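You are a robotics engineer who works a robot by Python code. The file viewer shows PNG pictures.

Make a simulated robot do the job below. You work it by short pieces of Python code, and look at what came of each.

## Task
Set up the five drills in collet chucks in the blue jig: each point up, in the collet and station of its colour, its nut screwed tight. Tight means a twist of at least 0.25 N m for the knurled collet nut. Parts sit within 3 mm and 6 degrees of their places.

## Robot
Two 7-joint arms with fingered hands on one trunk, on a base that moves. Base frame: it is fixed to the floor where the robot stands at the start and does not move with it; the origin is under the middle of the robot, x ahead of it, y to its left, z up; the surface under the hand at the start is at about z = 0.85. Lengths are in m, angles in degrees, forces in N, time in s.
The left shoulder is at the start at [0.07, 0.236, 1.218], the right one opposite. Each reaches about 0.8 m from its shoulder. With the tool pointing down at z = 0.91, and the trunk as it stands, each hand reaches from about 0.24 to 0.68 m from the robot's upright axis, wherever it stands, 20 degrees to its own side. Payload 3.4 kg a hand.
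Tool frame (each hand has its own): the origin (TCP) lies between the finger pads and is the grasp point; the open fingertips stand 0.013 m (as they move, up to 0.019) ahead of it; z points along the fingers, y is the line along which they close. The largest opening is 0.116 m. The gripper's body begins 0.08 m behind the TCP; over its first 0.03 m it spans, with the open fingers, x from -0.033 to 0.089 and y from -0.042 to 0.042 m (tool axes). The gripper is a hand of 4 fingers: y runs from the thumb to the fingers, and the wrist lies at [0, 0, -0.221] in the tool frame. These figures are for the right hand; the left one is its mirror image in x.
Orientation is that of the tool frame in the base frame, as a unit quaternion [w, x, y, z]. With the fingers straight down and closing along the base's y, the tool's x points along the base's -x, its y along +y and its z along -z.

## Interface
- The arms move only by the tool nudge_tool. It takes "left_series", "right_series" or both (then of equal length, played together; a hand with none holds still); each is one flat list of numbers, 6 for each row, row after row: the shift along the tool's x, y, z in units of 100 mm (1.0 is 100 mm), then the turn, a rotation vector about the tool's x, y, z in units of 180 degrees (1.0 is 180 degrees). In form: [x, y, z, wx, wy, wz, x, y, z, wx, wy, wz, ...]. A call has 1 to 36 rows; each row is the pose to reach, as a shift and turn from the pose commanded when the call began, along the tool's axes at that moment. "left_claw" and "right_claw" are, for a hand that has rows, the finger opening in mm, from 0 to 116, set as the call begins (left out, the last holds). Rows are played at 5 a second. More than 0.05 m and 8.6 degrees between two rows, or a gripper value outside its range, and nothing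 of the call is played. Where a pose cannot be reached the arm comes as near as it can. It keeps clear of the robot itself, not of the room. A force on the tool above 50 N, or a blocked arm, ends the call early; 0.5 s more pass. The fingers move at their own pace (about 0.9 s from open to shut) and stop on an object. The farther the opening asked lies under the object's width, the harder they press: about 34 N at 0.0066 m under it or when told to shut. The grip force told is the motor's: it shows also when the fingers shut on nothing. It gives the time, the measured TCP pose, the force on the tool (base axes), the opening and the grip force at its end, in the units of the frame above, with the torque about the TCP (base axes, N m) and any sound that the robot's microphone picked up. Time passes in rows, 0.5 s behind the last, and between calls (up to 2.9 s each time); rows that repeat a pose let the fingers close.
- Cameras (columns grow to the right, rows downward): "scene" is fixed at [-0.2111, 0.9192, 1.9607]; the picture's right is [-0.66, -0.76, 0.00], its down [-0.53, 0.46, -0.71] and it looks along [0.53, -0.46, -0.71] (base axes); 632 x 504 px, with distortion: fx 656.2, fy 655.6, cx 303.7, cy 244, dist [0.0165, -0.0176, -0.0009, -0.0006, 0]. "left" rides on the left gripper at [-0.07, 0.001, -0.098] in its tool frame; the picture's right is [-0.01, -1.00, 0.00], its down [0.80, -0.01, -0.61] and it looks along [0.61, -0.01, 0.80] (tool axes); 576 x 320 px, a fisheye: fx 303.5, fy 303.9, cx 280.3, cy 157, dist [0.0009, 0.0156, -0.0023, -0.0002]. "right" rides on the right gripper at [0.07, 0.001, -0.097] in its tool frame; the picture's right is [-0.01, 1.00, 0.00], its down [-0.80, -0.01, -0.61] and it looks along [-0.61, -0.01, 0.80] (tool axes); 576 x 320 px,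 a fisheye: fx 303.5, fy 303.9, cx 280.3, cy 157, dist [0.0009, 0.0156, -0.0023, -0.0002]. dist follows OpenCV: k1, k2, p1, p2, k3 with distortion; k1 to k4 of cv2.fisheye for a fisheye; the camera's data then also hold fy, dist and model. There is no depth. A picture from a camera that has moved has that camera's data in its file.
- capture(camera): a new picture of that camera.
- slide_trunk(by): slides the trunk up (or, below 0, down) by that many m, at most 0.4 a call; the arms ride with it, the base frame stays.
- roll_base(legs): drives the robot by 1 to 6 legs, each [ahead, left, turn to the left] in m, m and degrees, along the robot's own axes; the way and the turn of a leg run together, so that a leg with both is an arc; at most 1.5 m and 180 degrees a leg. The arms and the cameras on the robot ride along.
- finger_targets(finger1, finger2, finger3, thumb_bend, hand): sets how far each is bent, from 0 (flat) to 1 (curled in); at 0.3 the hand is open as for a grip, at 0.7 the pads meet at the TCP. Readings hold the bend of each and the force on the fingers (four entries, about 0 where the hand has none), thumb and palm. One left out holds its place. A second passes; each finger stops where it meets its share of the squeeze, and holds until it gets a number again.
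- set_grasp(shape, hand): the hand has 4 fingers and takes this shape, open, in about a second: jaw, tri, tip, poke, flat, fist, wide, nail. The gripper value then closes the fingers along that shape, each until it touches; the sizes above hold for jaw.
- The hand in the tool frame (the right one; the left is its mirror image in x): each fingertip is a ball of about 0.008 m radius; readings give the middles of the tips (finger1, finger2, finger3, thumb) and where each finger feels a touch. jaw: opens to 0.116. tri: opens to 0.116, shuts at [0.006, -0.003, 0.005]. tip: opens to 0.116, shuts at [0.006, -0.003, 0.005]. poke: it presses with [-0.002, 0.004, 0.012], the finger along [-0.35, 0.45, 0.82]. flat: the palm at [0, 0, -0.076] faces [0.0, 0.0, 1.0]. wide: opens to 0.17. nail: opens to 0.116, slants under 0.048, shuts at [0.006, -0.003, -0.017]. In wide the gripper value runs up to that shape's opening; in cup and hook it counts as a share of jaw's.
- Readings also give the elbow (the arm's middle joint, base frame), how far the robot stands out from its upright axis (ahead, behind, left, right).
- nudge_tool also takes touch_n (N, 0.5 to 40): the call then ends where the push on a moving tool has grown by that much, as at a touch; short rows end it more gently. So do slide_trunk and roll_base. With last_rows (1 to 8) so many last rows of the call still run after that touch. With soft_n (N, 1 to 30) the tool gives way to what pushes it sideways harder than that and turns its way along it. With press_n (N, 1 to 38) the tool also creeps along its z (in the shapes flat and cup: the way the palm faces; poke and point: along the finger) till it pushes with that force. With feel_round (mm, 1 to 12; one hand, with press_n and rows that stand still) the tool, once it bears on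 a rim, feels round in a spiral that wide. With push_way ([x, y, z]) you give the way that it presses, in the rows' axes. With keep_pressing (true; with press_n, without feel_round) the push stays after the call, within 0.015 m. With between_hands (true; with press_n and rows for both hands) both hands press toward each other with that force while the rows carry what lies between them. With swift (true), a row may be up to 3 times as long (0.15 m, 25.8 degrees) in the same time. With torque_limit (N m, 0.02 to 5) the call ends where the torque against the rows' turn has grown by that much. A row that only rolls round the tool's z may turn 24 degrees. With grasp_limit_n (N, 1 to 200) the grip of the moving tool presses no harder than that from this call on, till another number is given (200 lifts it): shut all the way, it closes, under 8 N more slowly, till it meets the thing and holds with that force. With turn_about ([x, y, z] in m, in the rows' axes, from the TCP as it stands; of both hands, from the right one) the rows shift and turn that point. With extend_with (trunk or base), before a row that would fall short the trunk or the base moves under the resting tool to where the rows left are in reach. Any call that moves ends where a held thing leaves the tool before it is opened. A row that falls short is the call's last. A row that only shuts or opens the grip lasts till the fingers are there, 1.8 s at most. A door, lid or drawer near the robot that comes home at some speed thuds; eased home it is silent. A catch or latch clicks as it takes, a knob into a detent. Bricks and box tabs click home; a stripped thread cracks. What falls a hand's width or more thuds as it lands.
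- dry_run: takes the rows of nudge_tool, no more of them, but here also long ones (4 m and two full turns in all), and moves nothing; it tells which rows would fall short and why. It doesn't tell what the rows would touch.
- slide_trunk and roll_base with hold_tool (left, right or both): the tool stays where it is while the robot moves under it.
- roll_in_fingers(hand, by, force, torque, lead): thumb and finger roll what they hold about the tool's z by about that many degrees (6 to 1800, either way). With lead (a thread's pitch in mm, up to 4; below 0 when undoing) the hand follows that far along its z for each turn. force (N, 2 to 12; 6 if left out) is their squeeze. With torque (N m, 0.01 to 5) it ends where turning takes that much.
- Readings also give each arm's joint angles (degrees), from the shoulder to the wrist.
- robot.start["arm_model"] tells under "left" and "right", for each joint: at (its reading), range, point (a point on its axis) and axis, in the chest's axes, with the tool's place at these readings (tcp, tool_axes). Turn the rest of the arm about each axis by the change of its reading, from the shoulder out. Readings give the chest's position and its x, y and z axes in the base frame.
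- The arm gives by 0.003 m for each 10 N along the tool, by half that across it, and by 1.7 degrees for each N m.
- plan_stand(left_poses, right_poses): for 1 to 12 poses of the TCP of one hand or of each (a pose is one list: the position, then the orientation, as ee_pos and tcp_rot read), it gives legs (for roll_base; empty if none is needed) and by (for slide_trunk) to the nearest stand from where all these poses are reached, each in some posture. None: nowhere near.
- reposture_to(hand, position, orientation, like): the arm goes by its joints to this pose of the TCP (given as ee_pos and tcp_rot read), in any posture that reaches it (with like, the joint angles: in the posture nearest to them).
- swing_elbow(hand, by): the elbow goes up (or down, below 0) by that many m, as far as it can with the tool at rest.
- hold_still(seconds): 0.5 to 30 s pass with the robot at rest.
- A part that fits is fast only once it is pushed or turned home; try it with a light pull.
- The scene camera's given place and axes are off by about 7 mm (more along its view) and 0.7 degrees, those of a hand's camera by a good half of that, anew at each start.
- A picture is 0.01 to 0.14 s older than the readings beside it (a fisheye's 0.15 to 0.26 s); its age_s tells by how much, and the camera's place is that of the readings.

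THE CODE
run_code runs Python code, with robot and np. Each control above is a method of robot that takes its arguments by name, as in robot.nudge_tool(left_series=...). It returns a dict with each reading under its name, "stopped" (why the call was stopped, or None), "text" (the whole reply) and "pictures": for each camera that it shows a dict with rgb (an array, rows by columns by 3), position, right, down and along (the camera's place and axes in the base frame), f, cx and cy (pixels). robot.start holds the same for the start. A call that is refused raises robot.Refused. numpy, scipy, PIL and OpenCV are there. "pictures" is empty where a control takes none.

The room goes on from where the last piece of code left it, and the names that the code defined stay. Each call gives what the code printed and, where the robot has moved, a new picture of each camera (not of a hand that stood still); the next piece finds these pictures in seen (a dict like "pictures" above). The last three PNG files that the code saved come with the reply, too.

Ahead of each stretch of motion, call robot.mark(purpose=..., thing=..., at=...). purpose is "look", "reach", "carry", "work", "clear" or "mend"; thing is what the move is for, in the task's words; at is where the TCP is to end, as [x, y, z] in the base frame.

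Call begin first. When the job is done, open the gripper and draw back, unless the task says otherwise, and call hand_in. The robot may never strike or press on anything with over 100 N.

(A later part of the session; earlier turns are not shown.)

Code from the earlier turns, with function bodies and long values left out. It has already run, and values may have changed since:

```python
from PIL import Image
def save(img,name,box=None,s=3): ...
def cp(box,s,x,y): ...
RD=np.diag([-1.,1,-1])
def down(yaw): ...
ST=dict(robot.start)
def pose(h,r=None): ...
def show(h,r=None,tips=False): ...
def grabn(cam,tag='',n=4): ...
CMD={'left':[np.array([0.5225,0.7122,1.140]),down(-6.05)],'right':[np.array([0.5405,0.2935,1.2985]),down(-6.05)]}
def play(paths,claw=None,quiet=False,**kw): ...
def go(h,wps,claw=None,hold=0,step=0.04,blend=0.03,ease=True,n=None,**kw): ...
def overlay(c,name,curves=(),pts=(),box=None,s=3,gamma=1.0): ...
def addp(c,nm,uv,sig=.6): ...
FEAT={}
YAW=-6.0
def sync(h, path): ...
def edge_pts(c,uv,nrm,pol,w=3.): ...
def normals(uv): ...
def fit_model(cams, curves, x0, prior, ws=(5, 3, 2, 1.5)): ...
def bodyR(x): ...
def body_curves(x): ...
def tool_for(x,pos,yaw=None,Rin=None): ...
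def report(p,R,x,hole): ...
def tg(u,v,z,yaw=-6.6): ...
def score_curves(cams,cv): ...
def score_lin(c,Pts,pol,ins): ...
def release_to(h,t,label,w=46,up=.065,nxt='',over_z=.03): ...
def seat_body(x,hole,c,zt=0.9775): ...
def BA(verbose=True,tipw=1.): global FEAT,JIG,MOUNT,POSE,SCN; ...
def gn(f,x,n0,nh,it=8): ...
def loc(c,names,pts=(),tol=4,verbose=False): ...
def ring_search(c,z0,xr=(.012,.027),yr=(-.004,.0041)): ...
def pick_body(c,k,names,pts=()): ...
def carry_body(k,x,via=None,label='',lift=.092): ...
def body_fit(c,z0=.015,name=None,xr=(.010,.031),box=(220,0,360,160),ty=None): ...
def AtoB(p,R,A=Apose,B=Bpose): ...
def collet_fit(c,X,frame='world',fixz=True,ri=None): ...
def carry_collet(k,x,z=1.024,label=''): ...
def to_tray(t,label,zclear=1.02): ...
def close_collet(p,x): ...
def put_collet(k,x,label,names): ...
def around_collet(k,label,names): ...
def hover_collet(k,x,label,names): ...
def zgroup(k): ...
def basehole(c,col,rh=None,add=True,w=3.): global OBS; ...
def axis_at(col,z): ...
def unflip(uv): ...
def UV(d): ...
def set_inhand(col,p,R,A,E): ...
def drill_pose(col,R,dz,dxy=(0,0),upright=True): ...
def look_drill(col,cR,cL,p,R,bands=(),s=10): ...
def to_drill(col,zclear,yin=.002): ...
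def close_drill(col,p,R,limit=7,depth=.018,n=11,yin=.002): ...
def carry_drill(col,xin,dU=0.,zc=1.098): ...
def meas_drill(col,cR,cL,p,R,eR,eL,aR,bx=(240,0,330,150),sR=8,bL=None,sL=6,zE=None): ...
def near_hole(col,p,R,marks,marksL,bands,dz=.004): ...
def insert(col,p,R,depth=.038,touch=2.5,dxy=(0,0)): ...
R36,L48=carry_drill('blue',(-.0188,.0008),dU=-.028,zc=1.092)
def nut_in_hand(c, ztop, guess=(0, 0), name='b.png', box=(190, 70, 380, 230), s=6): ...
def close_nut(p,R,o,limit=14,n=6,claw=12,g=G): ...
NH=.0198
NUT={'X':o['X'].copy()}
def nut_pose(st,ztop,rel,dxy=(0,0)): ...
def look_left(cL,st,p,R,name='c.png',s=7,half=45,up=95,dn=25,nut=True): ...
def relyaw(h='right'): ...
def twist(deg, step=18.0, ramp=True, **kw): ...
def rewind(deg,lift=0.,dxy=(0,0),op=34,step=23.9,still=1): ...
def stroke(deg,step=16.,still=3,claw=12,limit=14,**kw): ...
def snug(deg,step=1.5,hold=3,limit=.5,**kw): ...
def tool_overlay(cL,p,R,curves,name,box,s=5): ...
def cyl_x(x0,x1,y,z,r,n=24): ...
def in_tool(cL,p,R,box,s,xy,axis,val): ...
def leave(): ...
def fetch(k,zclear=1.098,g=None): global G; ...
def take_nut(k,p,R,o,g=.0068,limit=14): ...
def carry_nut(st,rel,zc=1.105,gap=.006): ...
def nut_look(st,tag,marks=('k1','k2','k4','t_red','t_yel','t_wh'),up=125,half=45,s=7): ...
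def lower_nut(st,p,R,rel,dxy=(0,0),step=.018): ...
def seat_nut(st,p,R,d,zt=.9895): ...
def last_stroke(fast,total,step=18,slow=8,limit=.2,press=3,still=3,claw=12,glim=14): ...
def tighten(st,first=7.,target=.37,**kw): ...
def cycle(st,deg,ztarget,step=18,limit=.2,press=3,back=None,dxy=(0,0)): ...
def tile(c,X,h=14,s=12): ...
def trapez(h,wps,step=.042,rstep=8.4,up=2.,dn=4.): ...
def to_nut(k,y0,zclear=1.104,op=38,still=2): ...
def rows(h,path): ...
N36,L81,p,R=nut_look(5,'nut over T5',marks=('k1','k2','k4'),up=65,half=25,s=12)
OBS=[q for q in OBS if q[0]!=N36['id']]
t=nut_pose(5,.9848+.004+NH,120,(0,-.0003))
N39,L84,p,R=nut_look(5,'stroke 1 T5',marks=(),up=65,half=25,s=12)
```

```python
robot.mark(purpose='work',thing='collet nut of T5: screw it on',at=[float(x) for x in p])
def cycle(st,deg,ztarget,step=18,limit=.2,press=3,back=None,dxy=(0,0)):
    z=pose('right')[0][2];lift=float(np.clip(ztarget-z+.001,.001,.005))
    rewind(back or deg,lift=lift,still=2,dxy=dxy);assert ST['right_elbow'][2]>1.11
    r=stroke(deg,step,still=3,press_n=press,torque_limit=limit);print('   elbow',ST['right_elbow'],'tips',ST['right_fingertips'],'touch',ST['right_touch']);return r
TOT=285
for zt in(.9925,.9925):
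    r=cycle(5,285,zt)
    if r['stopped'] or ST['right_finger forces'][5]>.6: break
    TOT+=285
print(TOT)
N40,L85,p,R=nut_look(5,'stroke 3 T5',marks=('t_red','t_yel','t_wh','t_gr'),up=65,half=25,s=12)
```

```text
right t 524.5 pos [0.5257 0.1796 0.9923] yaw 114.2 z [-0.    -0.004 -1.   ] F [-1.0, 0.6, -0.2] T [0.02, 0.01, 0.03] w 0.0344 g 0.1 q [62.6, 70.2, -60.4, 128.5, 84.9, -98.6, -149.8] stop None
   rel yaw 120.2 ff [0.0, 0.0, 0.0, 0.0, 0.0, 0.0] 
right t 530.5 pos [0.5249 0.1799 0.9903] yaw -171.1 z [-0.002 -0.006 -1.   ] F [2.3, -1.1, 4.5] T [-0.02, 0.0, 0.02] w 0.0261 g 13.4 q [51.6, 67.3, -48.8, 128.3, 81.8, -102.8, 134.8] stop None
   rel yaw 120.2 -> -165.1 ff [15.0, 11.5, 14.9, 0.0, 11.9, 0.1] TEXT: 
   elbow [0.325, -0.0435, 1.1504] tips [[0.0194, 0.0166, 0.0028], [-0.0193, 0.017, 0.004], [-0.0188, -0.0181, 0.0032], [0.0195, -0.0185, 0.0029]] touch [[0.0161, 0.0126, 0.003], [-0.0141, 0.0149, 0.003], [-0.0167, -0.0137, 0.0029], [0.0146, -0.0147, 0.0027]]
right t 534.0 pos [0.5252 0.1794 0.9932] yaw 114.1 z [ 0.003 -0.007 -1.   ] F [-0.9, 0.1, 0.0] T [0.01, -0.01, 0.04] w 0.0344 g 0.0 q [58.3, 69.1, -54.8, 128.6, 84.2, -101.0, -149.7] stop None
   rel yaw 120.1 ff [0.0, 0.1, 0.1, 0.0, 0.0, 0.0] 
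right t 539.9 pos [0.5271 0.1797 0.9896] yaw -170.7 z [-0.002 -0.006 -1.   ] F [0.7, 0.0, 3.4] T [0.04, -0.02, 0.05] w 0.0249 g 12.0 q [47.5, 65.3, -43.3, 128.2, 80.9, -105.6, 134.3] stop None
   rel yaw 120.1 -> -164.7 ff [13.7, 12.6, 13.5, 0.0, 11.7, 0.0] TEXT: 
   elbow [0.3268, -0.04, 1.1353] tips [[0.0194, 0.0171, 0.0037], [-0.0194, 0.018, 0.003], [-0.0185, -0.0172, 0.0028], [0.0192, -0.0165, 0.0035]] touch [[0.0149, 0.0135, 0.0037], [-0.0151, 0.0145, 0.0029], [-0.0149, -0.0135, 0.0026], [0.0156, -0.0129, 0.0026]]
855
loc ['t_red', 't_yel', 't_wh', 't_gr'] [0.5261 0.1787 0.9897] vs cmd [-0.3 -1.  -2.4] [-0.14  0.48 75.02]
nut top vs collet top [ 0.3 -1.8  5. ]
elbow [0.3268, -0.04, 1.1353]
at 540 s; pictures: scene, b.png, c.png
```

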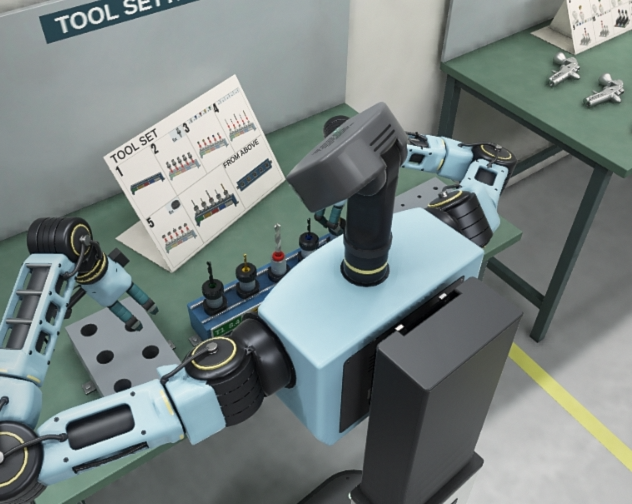

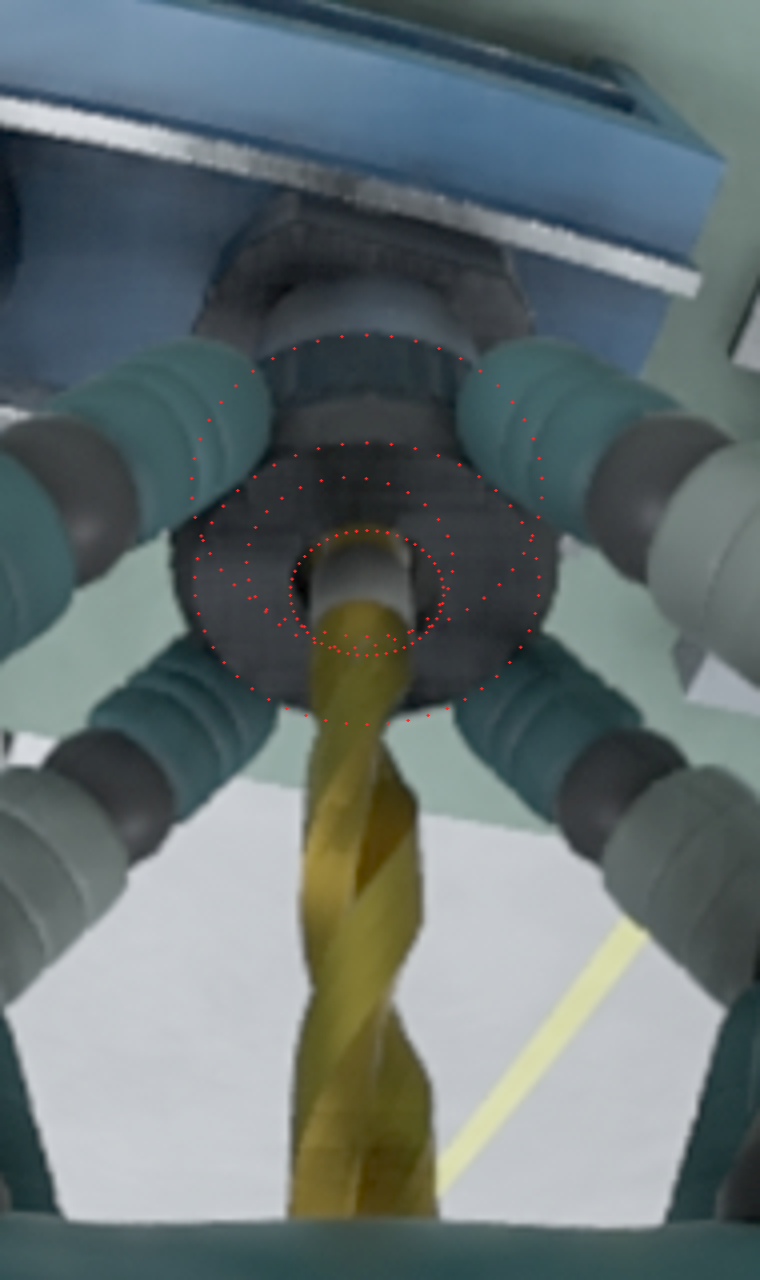

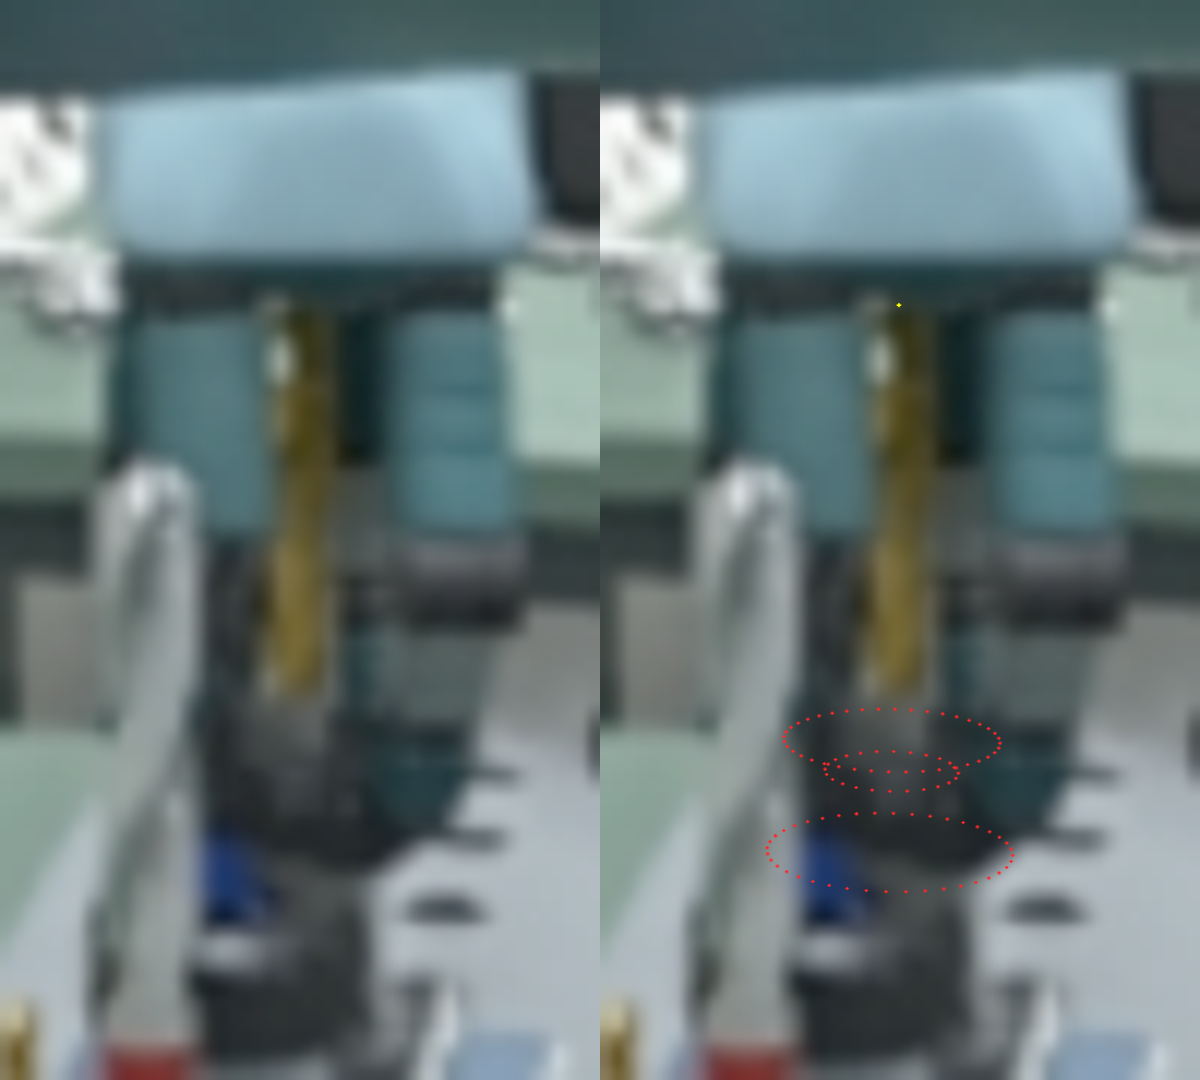

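```python
rewind(294,lift=.0043,still=2)
N41=grabn('right','T5 rewound',4)
robot.mark(purpose='work',thing='collet nut of T5: screw it tight',at=[float(x) for x in pose('right')[0]])
r=last_stroke(190,310);print('tips',ST['right_fingertips'],'touch',ST['right_touch'])
N42,L86,p,R=nut_look(5,'stroke 4 T5',marks=('t_red','t_yel','t_wh','t_gr'),up=65,half=25,s=12)
```

```text
right t 543.6 pos [0.5267 0.1794 0.9934] yaw 123.2 z [ 0.002 -0.005 -1.   ] F [0.7, -0.5, -0.3] T [0.02, 0.02, -0.03] w 0.0332 g 0.0 q [54.7, 68.0, -50.9, 128.3, 83.3, -102.2, -159.1] stop None
   rel yaw 129.2 ff [0.0, 0.0, 0.1, 0.0, 0.1, 0.1] 
right t 550.1 pos [0.5261 0.1784 0.9944] yaw -149.6 z [-0.003 -0.005 -1.   ] F [0.5, 0.9, 3.2] T [0.02, 0.0, -0.04] w 0.0203 g 13.2 q [44.6, 63.7, -39.2, 128.1, 80.2, -108.0, 112.8] stop stopped in row 26 (right hand): the torque grew by the amount asked; the commanded pose is now the measured one
   rel yaw 129.2 -> -143.6 ff [12.2, 13.1, 11.4, 0.1, 12.7, 0.0] [0.3295, -0.0362, 1.1292]
tips [[0.0199, 0.0136, 0.0033], [-0.0193, 0.014, 0.0027], [-0.0188, -0.0149, 0.0027], [0.0191, -0.0133, 0.0026]] touch [[0.0136, 0.0144, 0.0104], [-0.0143, 0.013, 0.0101], [-0.0136, -0.0148, 0.0111], [0.0148, -0.0146, 0.0103]]
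loc [] [0.5248 0.1794 0.9938] vs cmd [-1.5 -0.2  1.7] [ 0.05  0.46 96.08]
nut top vs collet top [-0.8 -1.2  9. ]
elbow [0.3295, -0.0362, 1.1292]
at 550 s; pictures: scene, right, b.png, c.png
```

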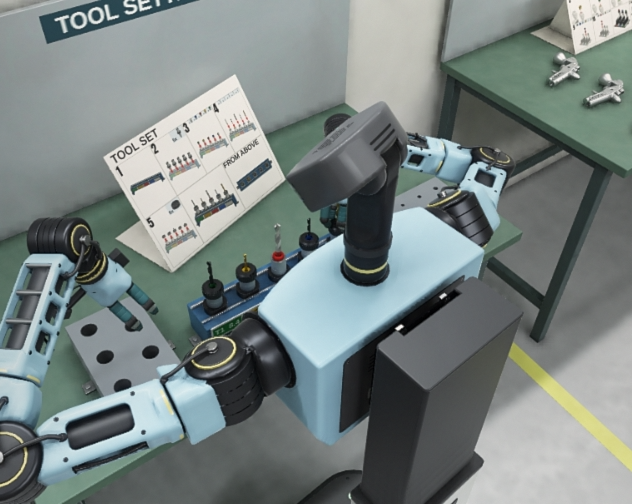

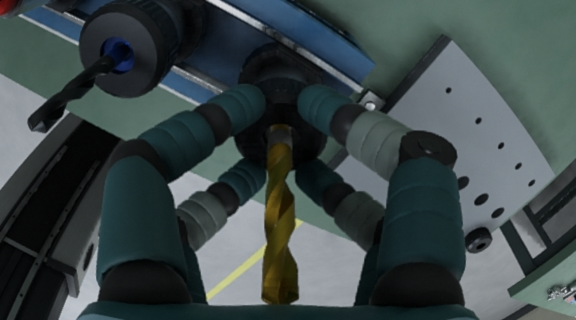

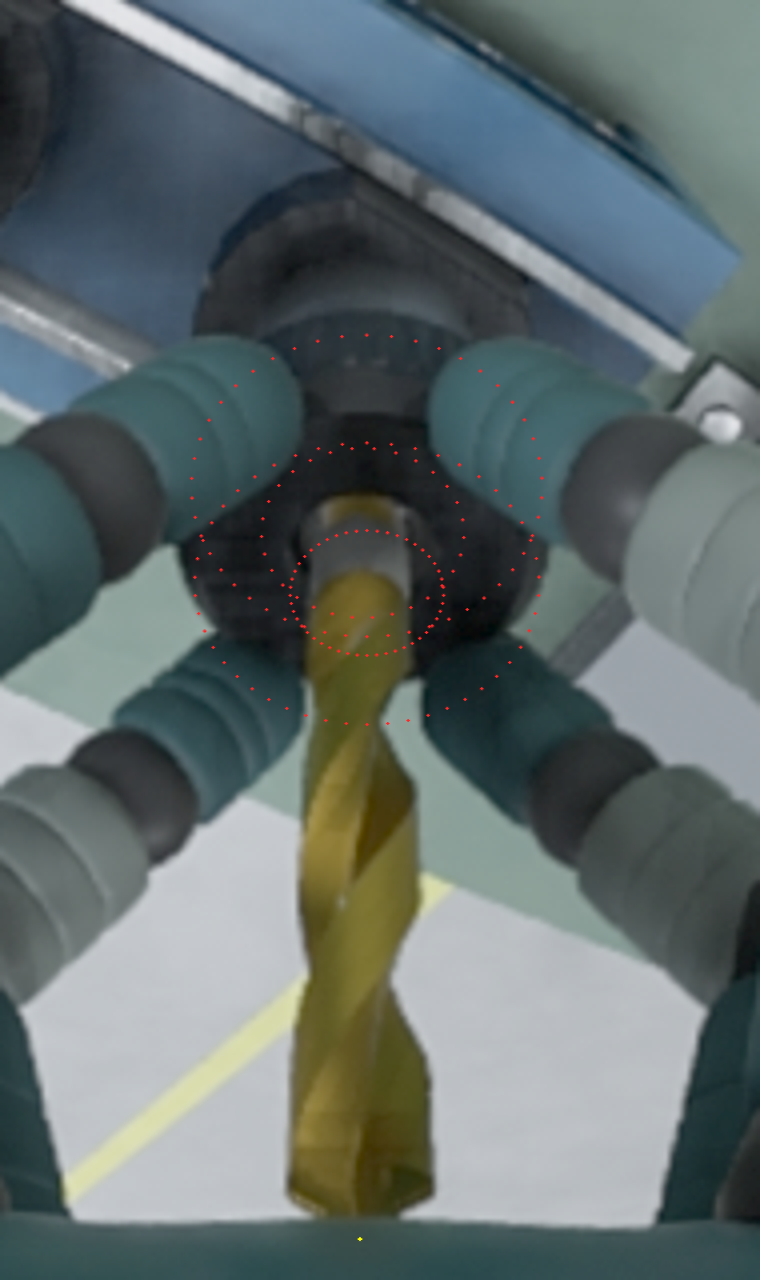

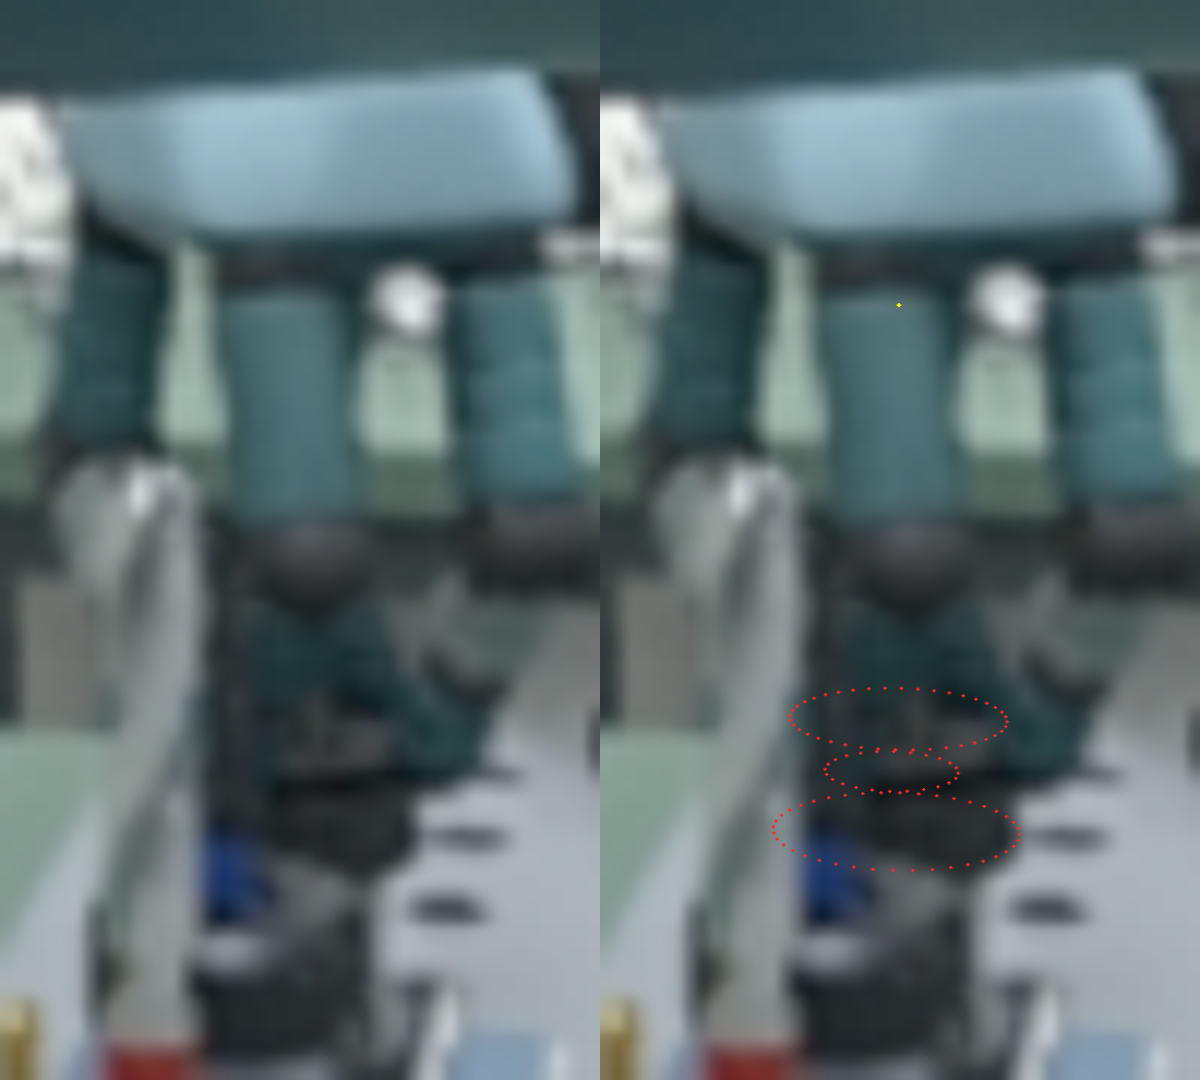

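```python
r=tighten(5,first=8.,target=.35,press_n=4)
print('tips',ST['right_fingertips'],'touch',ST['right_touch'])
N43=grabn('right','T5 tight',4);Image.fromarray(np.hstack([overlay(c,None,box=(200,30,360,200),s=5,gamma=.5) for c in(N42,N43)])).save('b.png')
```

```text
right t 552.5 pos [0.526  0.1783 0.9944] yaw -156.3 z [-0.005 -0.005 -1.   ] F [0.6, -0.7, 3.7] T [0.03, -0.01, 0.42] w 0.0203 g 14.3 q [44.3, 63.5, -38.9, 128.2, 80.0, -108.3, 119.6] stop None
   rel yaw -143.6 -> -150.3 ff [23.0, 12.5, 21.9, 0.0, 12.3, 0.0] [('left_mean force', [-0.26, -0.15, -0.14]), ('right_mean force', [1.8, -0.75, 4.39])]
[(np.float64(-150.34607754728364), 0.42)]
tips [[0.0199, 0.0136, 0.0033], [-0.0193, 0.014, 0.0027], [-0.0188, -0.0149, 0.0027], [0.0191, -0.0133, 0.0026]] touch [[0.0139, 0.0145, 0.0111], [-0.0144, 0.0145, 0.01], [-0.0137, -0.0152, 0.0103], [0.0149, -0.0139, 0.0098]]
at 553 s; pictures: scene, right, b.png
```

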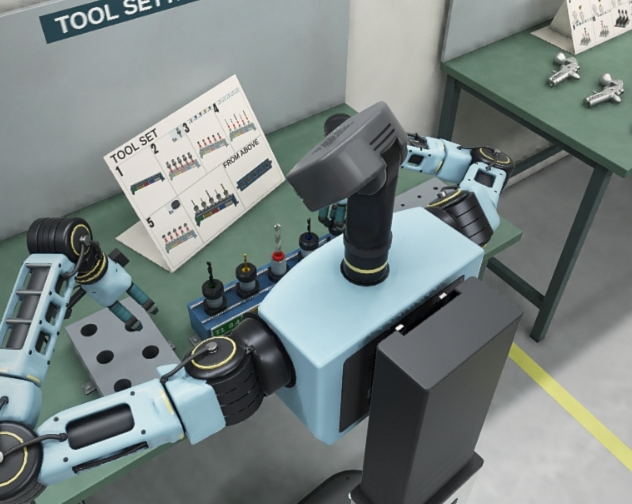

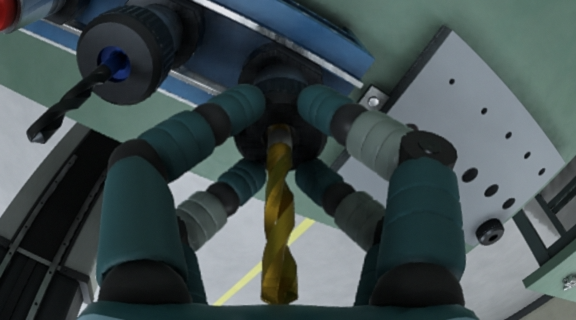

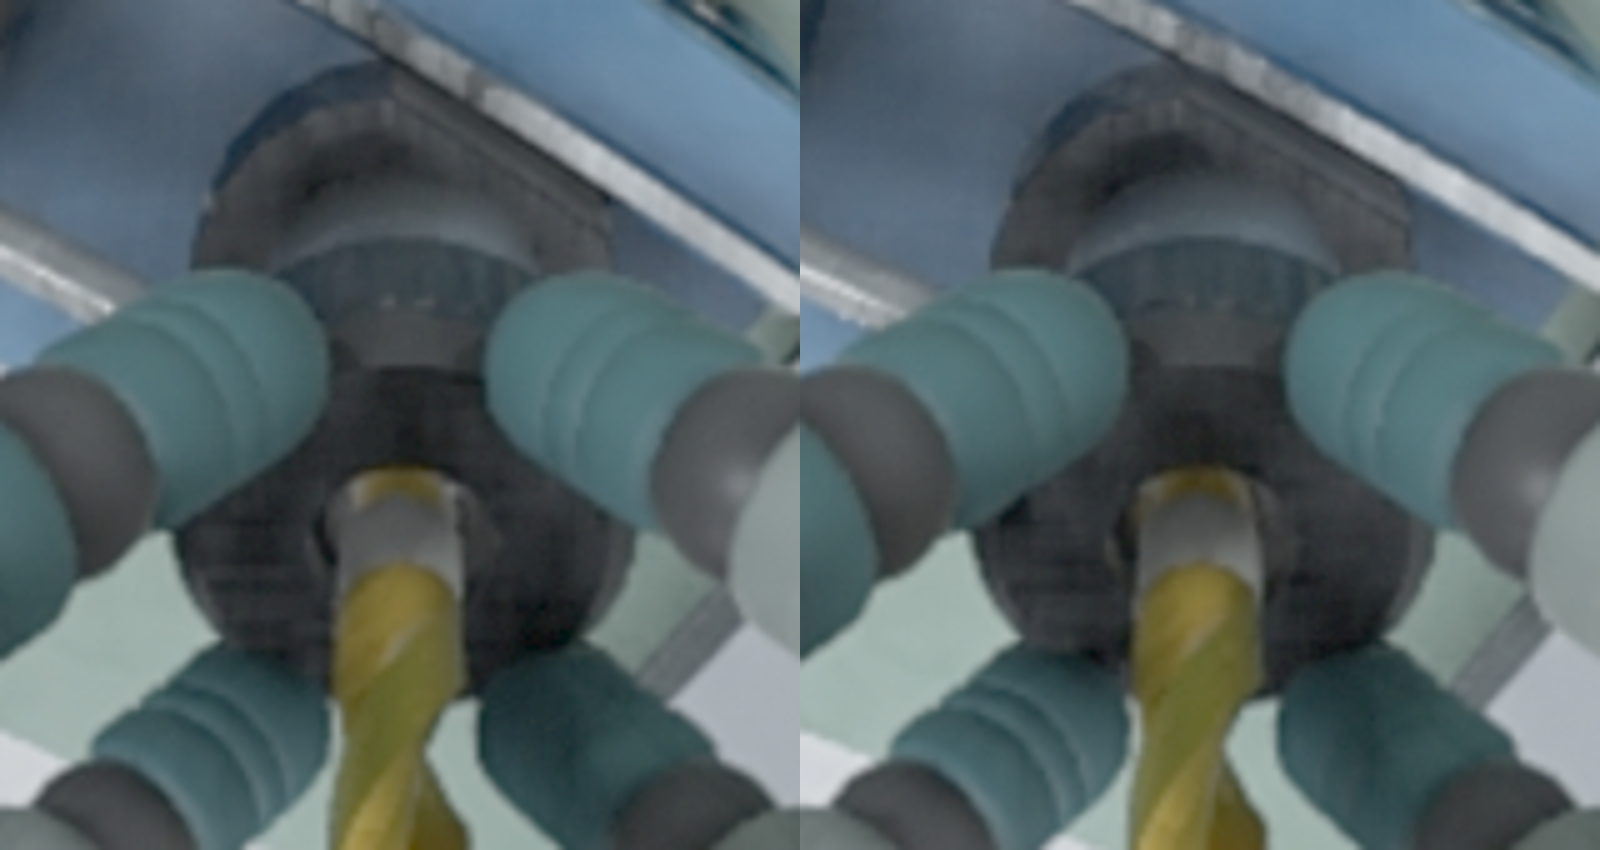

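```python
leave()
N44,p,R,o=to_nut(5,-151.,zclear=1.086);print(ST['right_elbow'])
L87=grabn('left','T5 done',4);POSE[L87['id']]=POSE[L48['id']];save(L87['rgb'][::-1,::-1].copy(),'c.png',(245,25,335,205),7)
```

```text
30 rows
right t 560.9 pos [ 0.4325 -0.1894  0.9125] yaw -6.3 z [ 0.002 -0.002 -1.   ] F [-0.6, 0.6, -0.3] T [-0.02, -0.02, -0.01] w 0.0365 g 0.2 q [60.8, 106.6, -83.3, 89.1, 99.0, -68.6, -103.5] stop None
   meas-cmd mm [-1.4  2.1 -0.5] rot [-0.12 -0.11 -0.31]
loc ['t_red', 't_yel', 't_gr', 't_bl', 'n5'] [ 0.4332 -0.1904  0.9122] vs cmd [-0.7  1.2 -0.8] [-0.03 -0.26 -0.38]
[ 0.0007 -0.0011 -0.0233]
nut in hand [  0.66  -1.14 -23.34] r 8.06 mad 0.11
[0.1736, -0.068, 1.2396]
at 561 s; pictures: scene, right, b.png, c.png
```

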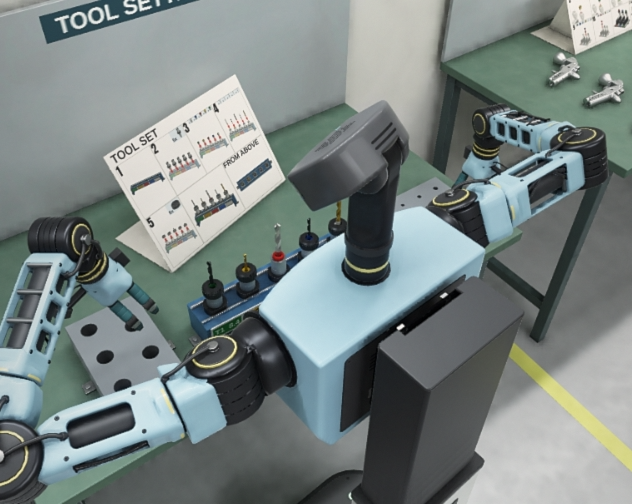

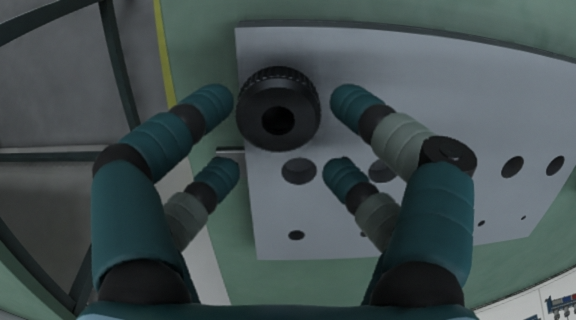

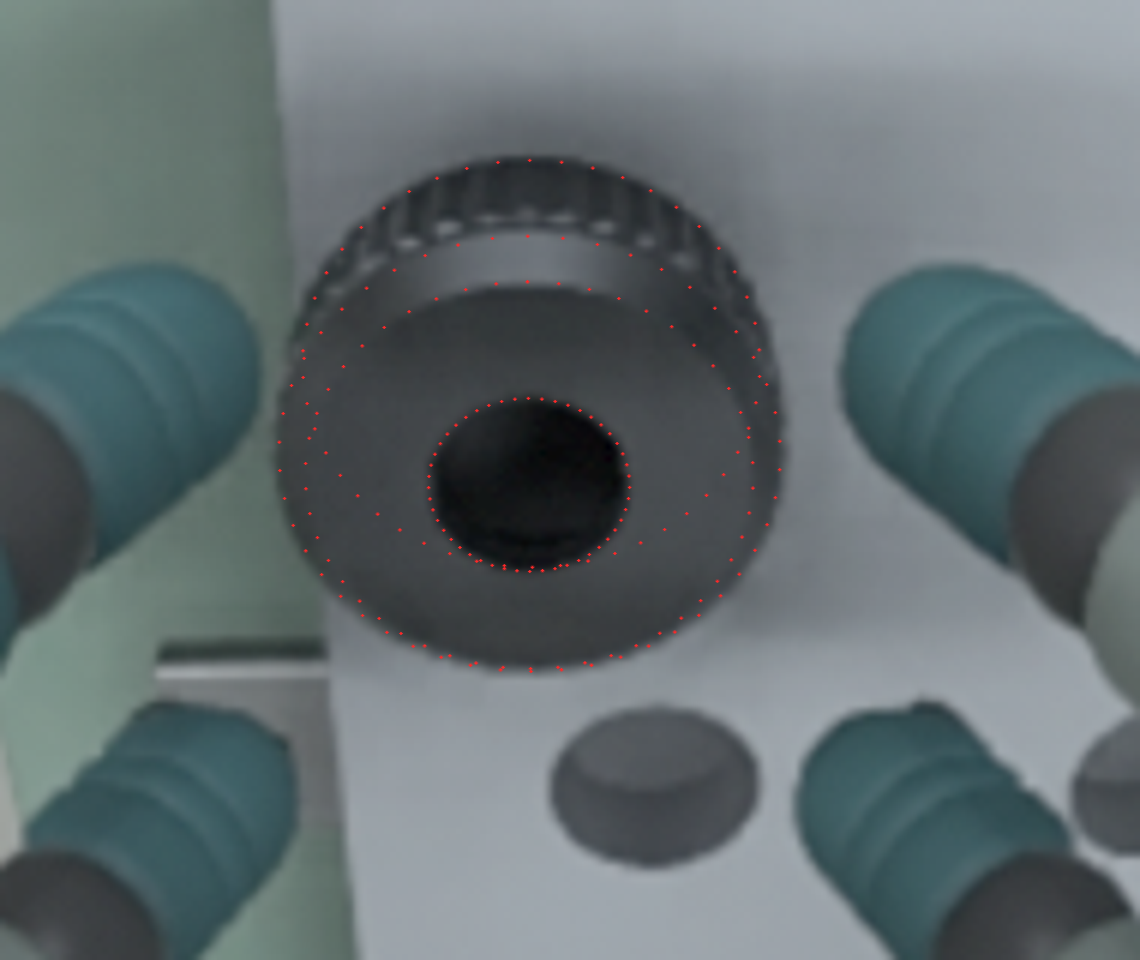

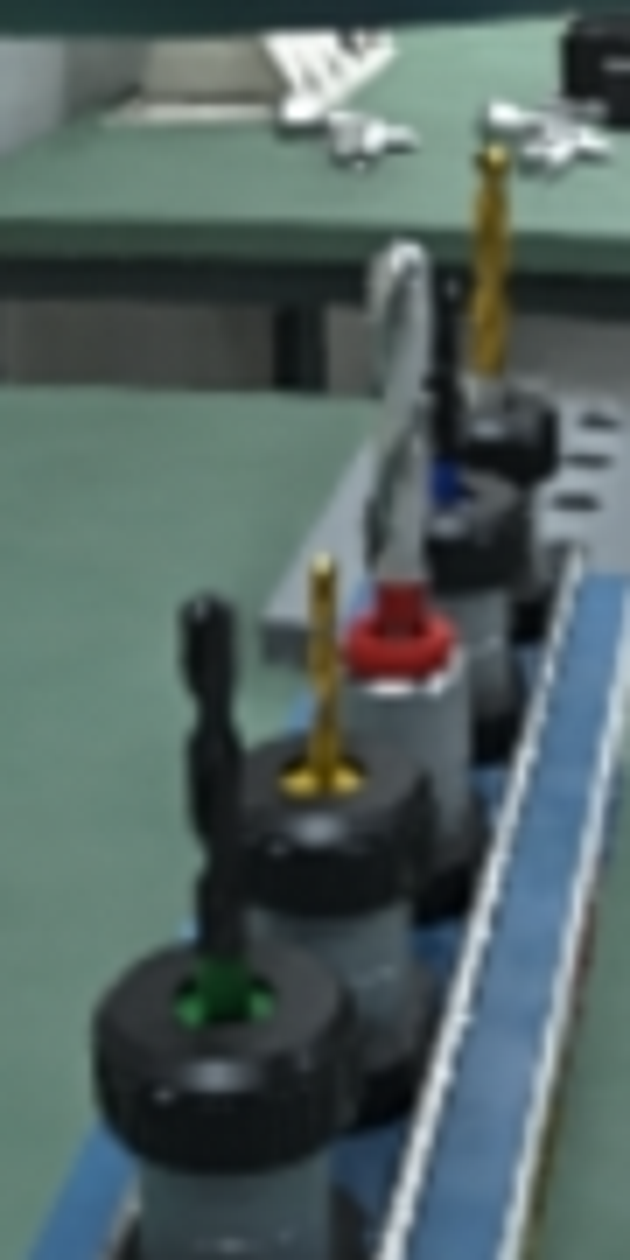

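```python
X=o['X'];t=p+R@RD.T@np.r_[X[0],X[1],0];t[2]=FEAT['n5'][2]-.0003+.0005
CMD['right']=[p.copy(),R.copy()];Rt=down(YAW)
robot.mark(purpose='reach',thing='last collet nut',at=[float(x) for x in t])
r=go('right',[(np.r_[t[:2],p[2]-.006],Rt,.003),(t,Rt)],step=.011,hold=1);assert not r['stopped']
N45=grabn('right','around n5',4);p,R=loc(N45,['t_red','t_yel','t_wh','t_gr','n5'])
x=RD@R.T@(FEAT['n5']-p);print(x);o=nut_in_hand(N45,x[2],x[:2])
N46=close_nut(p,R,o,n=5,g=.0044)
p,R=loc(N46,['t_red','t_yel','t_wh','t_gr'])
x=RD@R.T@(FEAT['n5']-p);o=nut_in_hand(N46,x[2]);NUT['X']=o['X'].copy();CMD['right']=[p.copy(),R.copy()]
```

```text
right t 562.2 pos [ 0.4338 -0.1925  0.8881] yaw -5.8 z [ 0.002  0.002 -1.   ] F [0.5, -0.3, 0.3] T [-0.04, 0.02, 0.0] w 0.0365 g 0.0 q [59.5, 104.2, -85.9, 86.7, 99.6, -64.9, -104.7] stop None
   meas-cmd mm [ 0.  -0.9 -0.9] rot [ 0.11 -0.12  0.16]
loc ['t_red', 't_yel', 't_wh', 't_gr', 'n5'] [ 0.4343 -0.1923  0.8891] vs cmd [ 0.6 -0.8  0.1] [ 0.08 -0.34  0.16]
[-0.0004  0.0008 -0.0003]
nut in hand [-0.39  0.78 -0.27] r 8.06 mad 0.14
trim [-0.3094  0.8169 -0.4679]
right t 563.3 pos [ 0.4337 -0.1902  0.8878] yaw -5.7 z [ 0.002  0.002 -1.   ] F [0.6, 0.0, 0.4] T [-0.01, -0.02, -0.03] w 0.019 g 14.0 q [59.4, 104.4, -85.9, 87.2, 99.5, -64.8, -104.3] stop None
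   tips [[0.0194, 0.0181, 0.0046], [-0.0192, 0.0187, 0.0047], [-0.0193, -0.0173, 0.0038], [0.0185, -0.0154, 0.0042]] ff [13.9, 13.0, 11.3, 0.0, 12.3, 0.0] bend [0.63, 0.63, 0.64, 0.64]
[[0.0149, 0.0147, 0.0058], [-0.0151, 0.0153, 0.0041], [-0.0148, -0.0136, 0.0043], [0.0162, -0.0114, 0.0037]]
loc ['t_red', 't_yel', 't_wh'] [ 0.4348 -0.1907  0.8876] vs cmd [ 0.8  0.8 -1.1] [ 0.04 -0.18  0.2 ]
nut in hand [0.33 1.22 1.25] r 8.09 mad 0.16
at 563 s; pictures: scene, right, b.png
```

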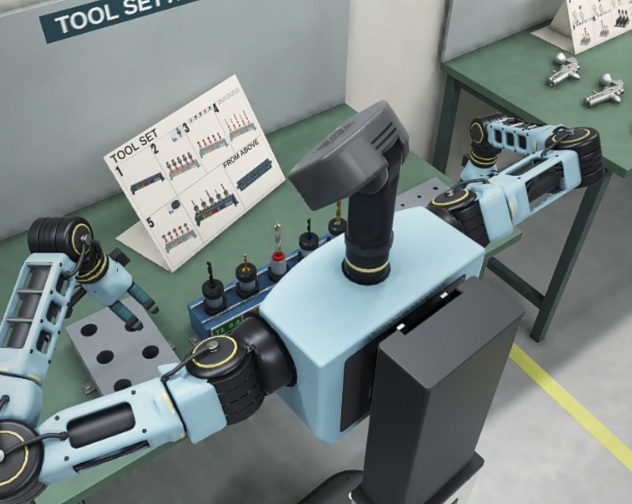

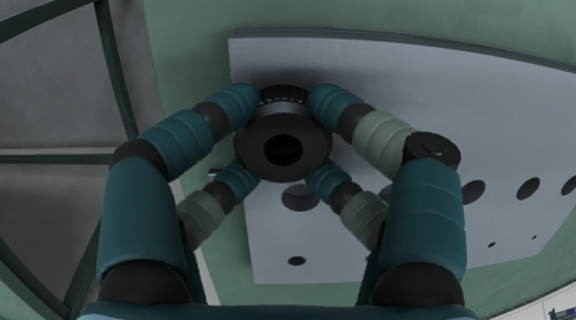

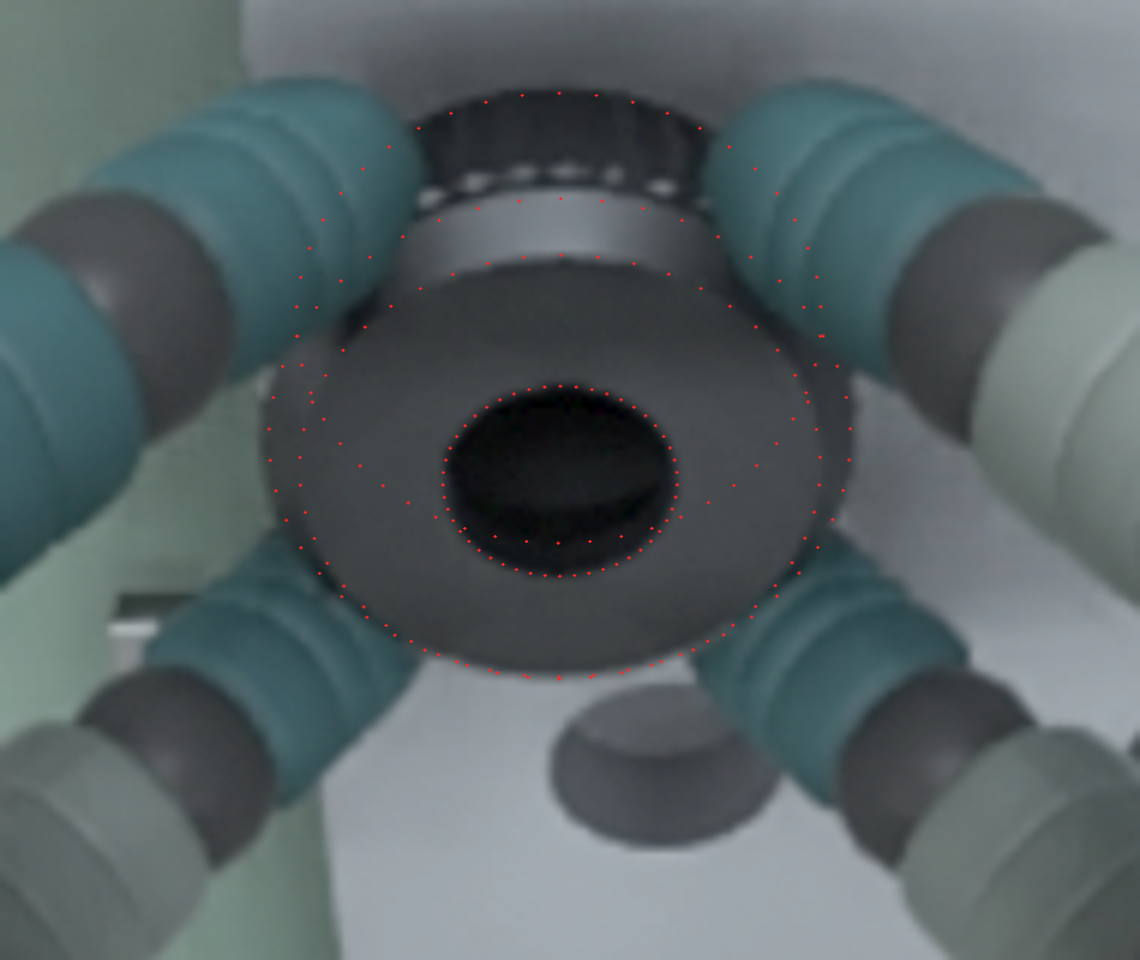

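```python
show('right');print(NUT);print({k:ST[k] for k in ST if k.startswith('right')})
```

```text
right t 563.3 pos [ 0.4337 -0.1902  0.8878] yaw -5.7 z [ 0.002  0.002 -1.   ] F [0.6, 0.0, 0.4] T [-0.01, -0.02, -0.03] w 0.019 g 14.0 q [59.4, 104.4, -85.9, 87.2, 99.5, -64.8, -104.3] stop None
{'X': array([0.0003, 0.0012, 0.0013])}
{'right_ee_pos': [0.4337, -0.1902, 0.8878], 'right_tcp_rot': [0.001, 0.05, 0.999, 0.001], 'right_force': [0.6, 0.0, 0.4], 'right_ft_torque': [-0.01, -0.02, -0.03], 'right_gripper_width': 0.019, 'right_grasp_force': 14.0, 'right_shape': 'jaw', 'right_bend': [0.63, 0.63, 0.64, 0.64], 'right_finger forces': [13.9, 13.0, 11.3, 0.0, 12.3, 0.0], 'right_fingertips': [[0.0194, 0.0181, 0.0046], [-0.0192, 0.0187, 0.0047], [-0.0193, -0.0173, 0.0038], [0.0185, -0.0154, 0.0042]], 'right_joint angles': [59.4, 104.4, -85.9, 87.2, 99.5, -64.8, -104.3], 'right_elbow': [0.1845, -0.0697, 1.234], "right joints allow a turn about the tool's z of": [270.0, -60.0], 'right_mean force': [0.01, -0.38, 0.47], 'right_touch': [[0.0149, 0.0147, 0.0058], [-0.0151, 0.0153, 0.0041], [-0.0148, -0.0136, 0.0043], [0.0162, -0.0114, 0.0037]]}
at 563 s; pictures: none, as the robot has not moved
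```

```python
path=carry_nut(3,135,zc=1.106)
print(len(path))
assert len(path)<=36
r=play({'right':path})
print(ST['right_finger forces'],ST['right_elbow'])
cR,cL,p,R=nut_look(3,'n3a')
```

```text
T3 nut bottom over point mm 6
T4 nut bottom over point mm 43
T5 nut bottom over point mm 23
28 rows
28
right t 570.5 pos [0.5412 0.3353 1.0983] yaw 128.8 z [-0.007 -0.001 -1.   ] F [0.4, 0.6, -1.8] T [-0.02, 0.01, 0.0] w 0.0182 g 14.1 q [98.1, 37.9, -78.2, 114.1, 103.4, -102.5, -141.6] stop None
   meas-cmd mm [-0.7 -0.2  1.8] rot [-0.06  0.41 -0.18]
[16.2, 16.3, 15.7, 0.0, 16.3, 0.1] [0.4472, 0.0546, 1.2489]
loc ['k1', 'k2', 'k4'] [0.5407 0.3354 1.0977] vs cmd [-1.2 -0.   1.2] [ 0.14  0.56 -0.19]
nut top vs collet top [ -1.2  -0.2 114.2]
elbow [0.4472, 0.0546, 1.2489]
at 571 s; pictures: scene, right, b.png, c.png
```

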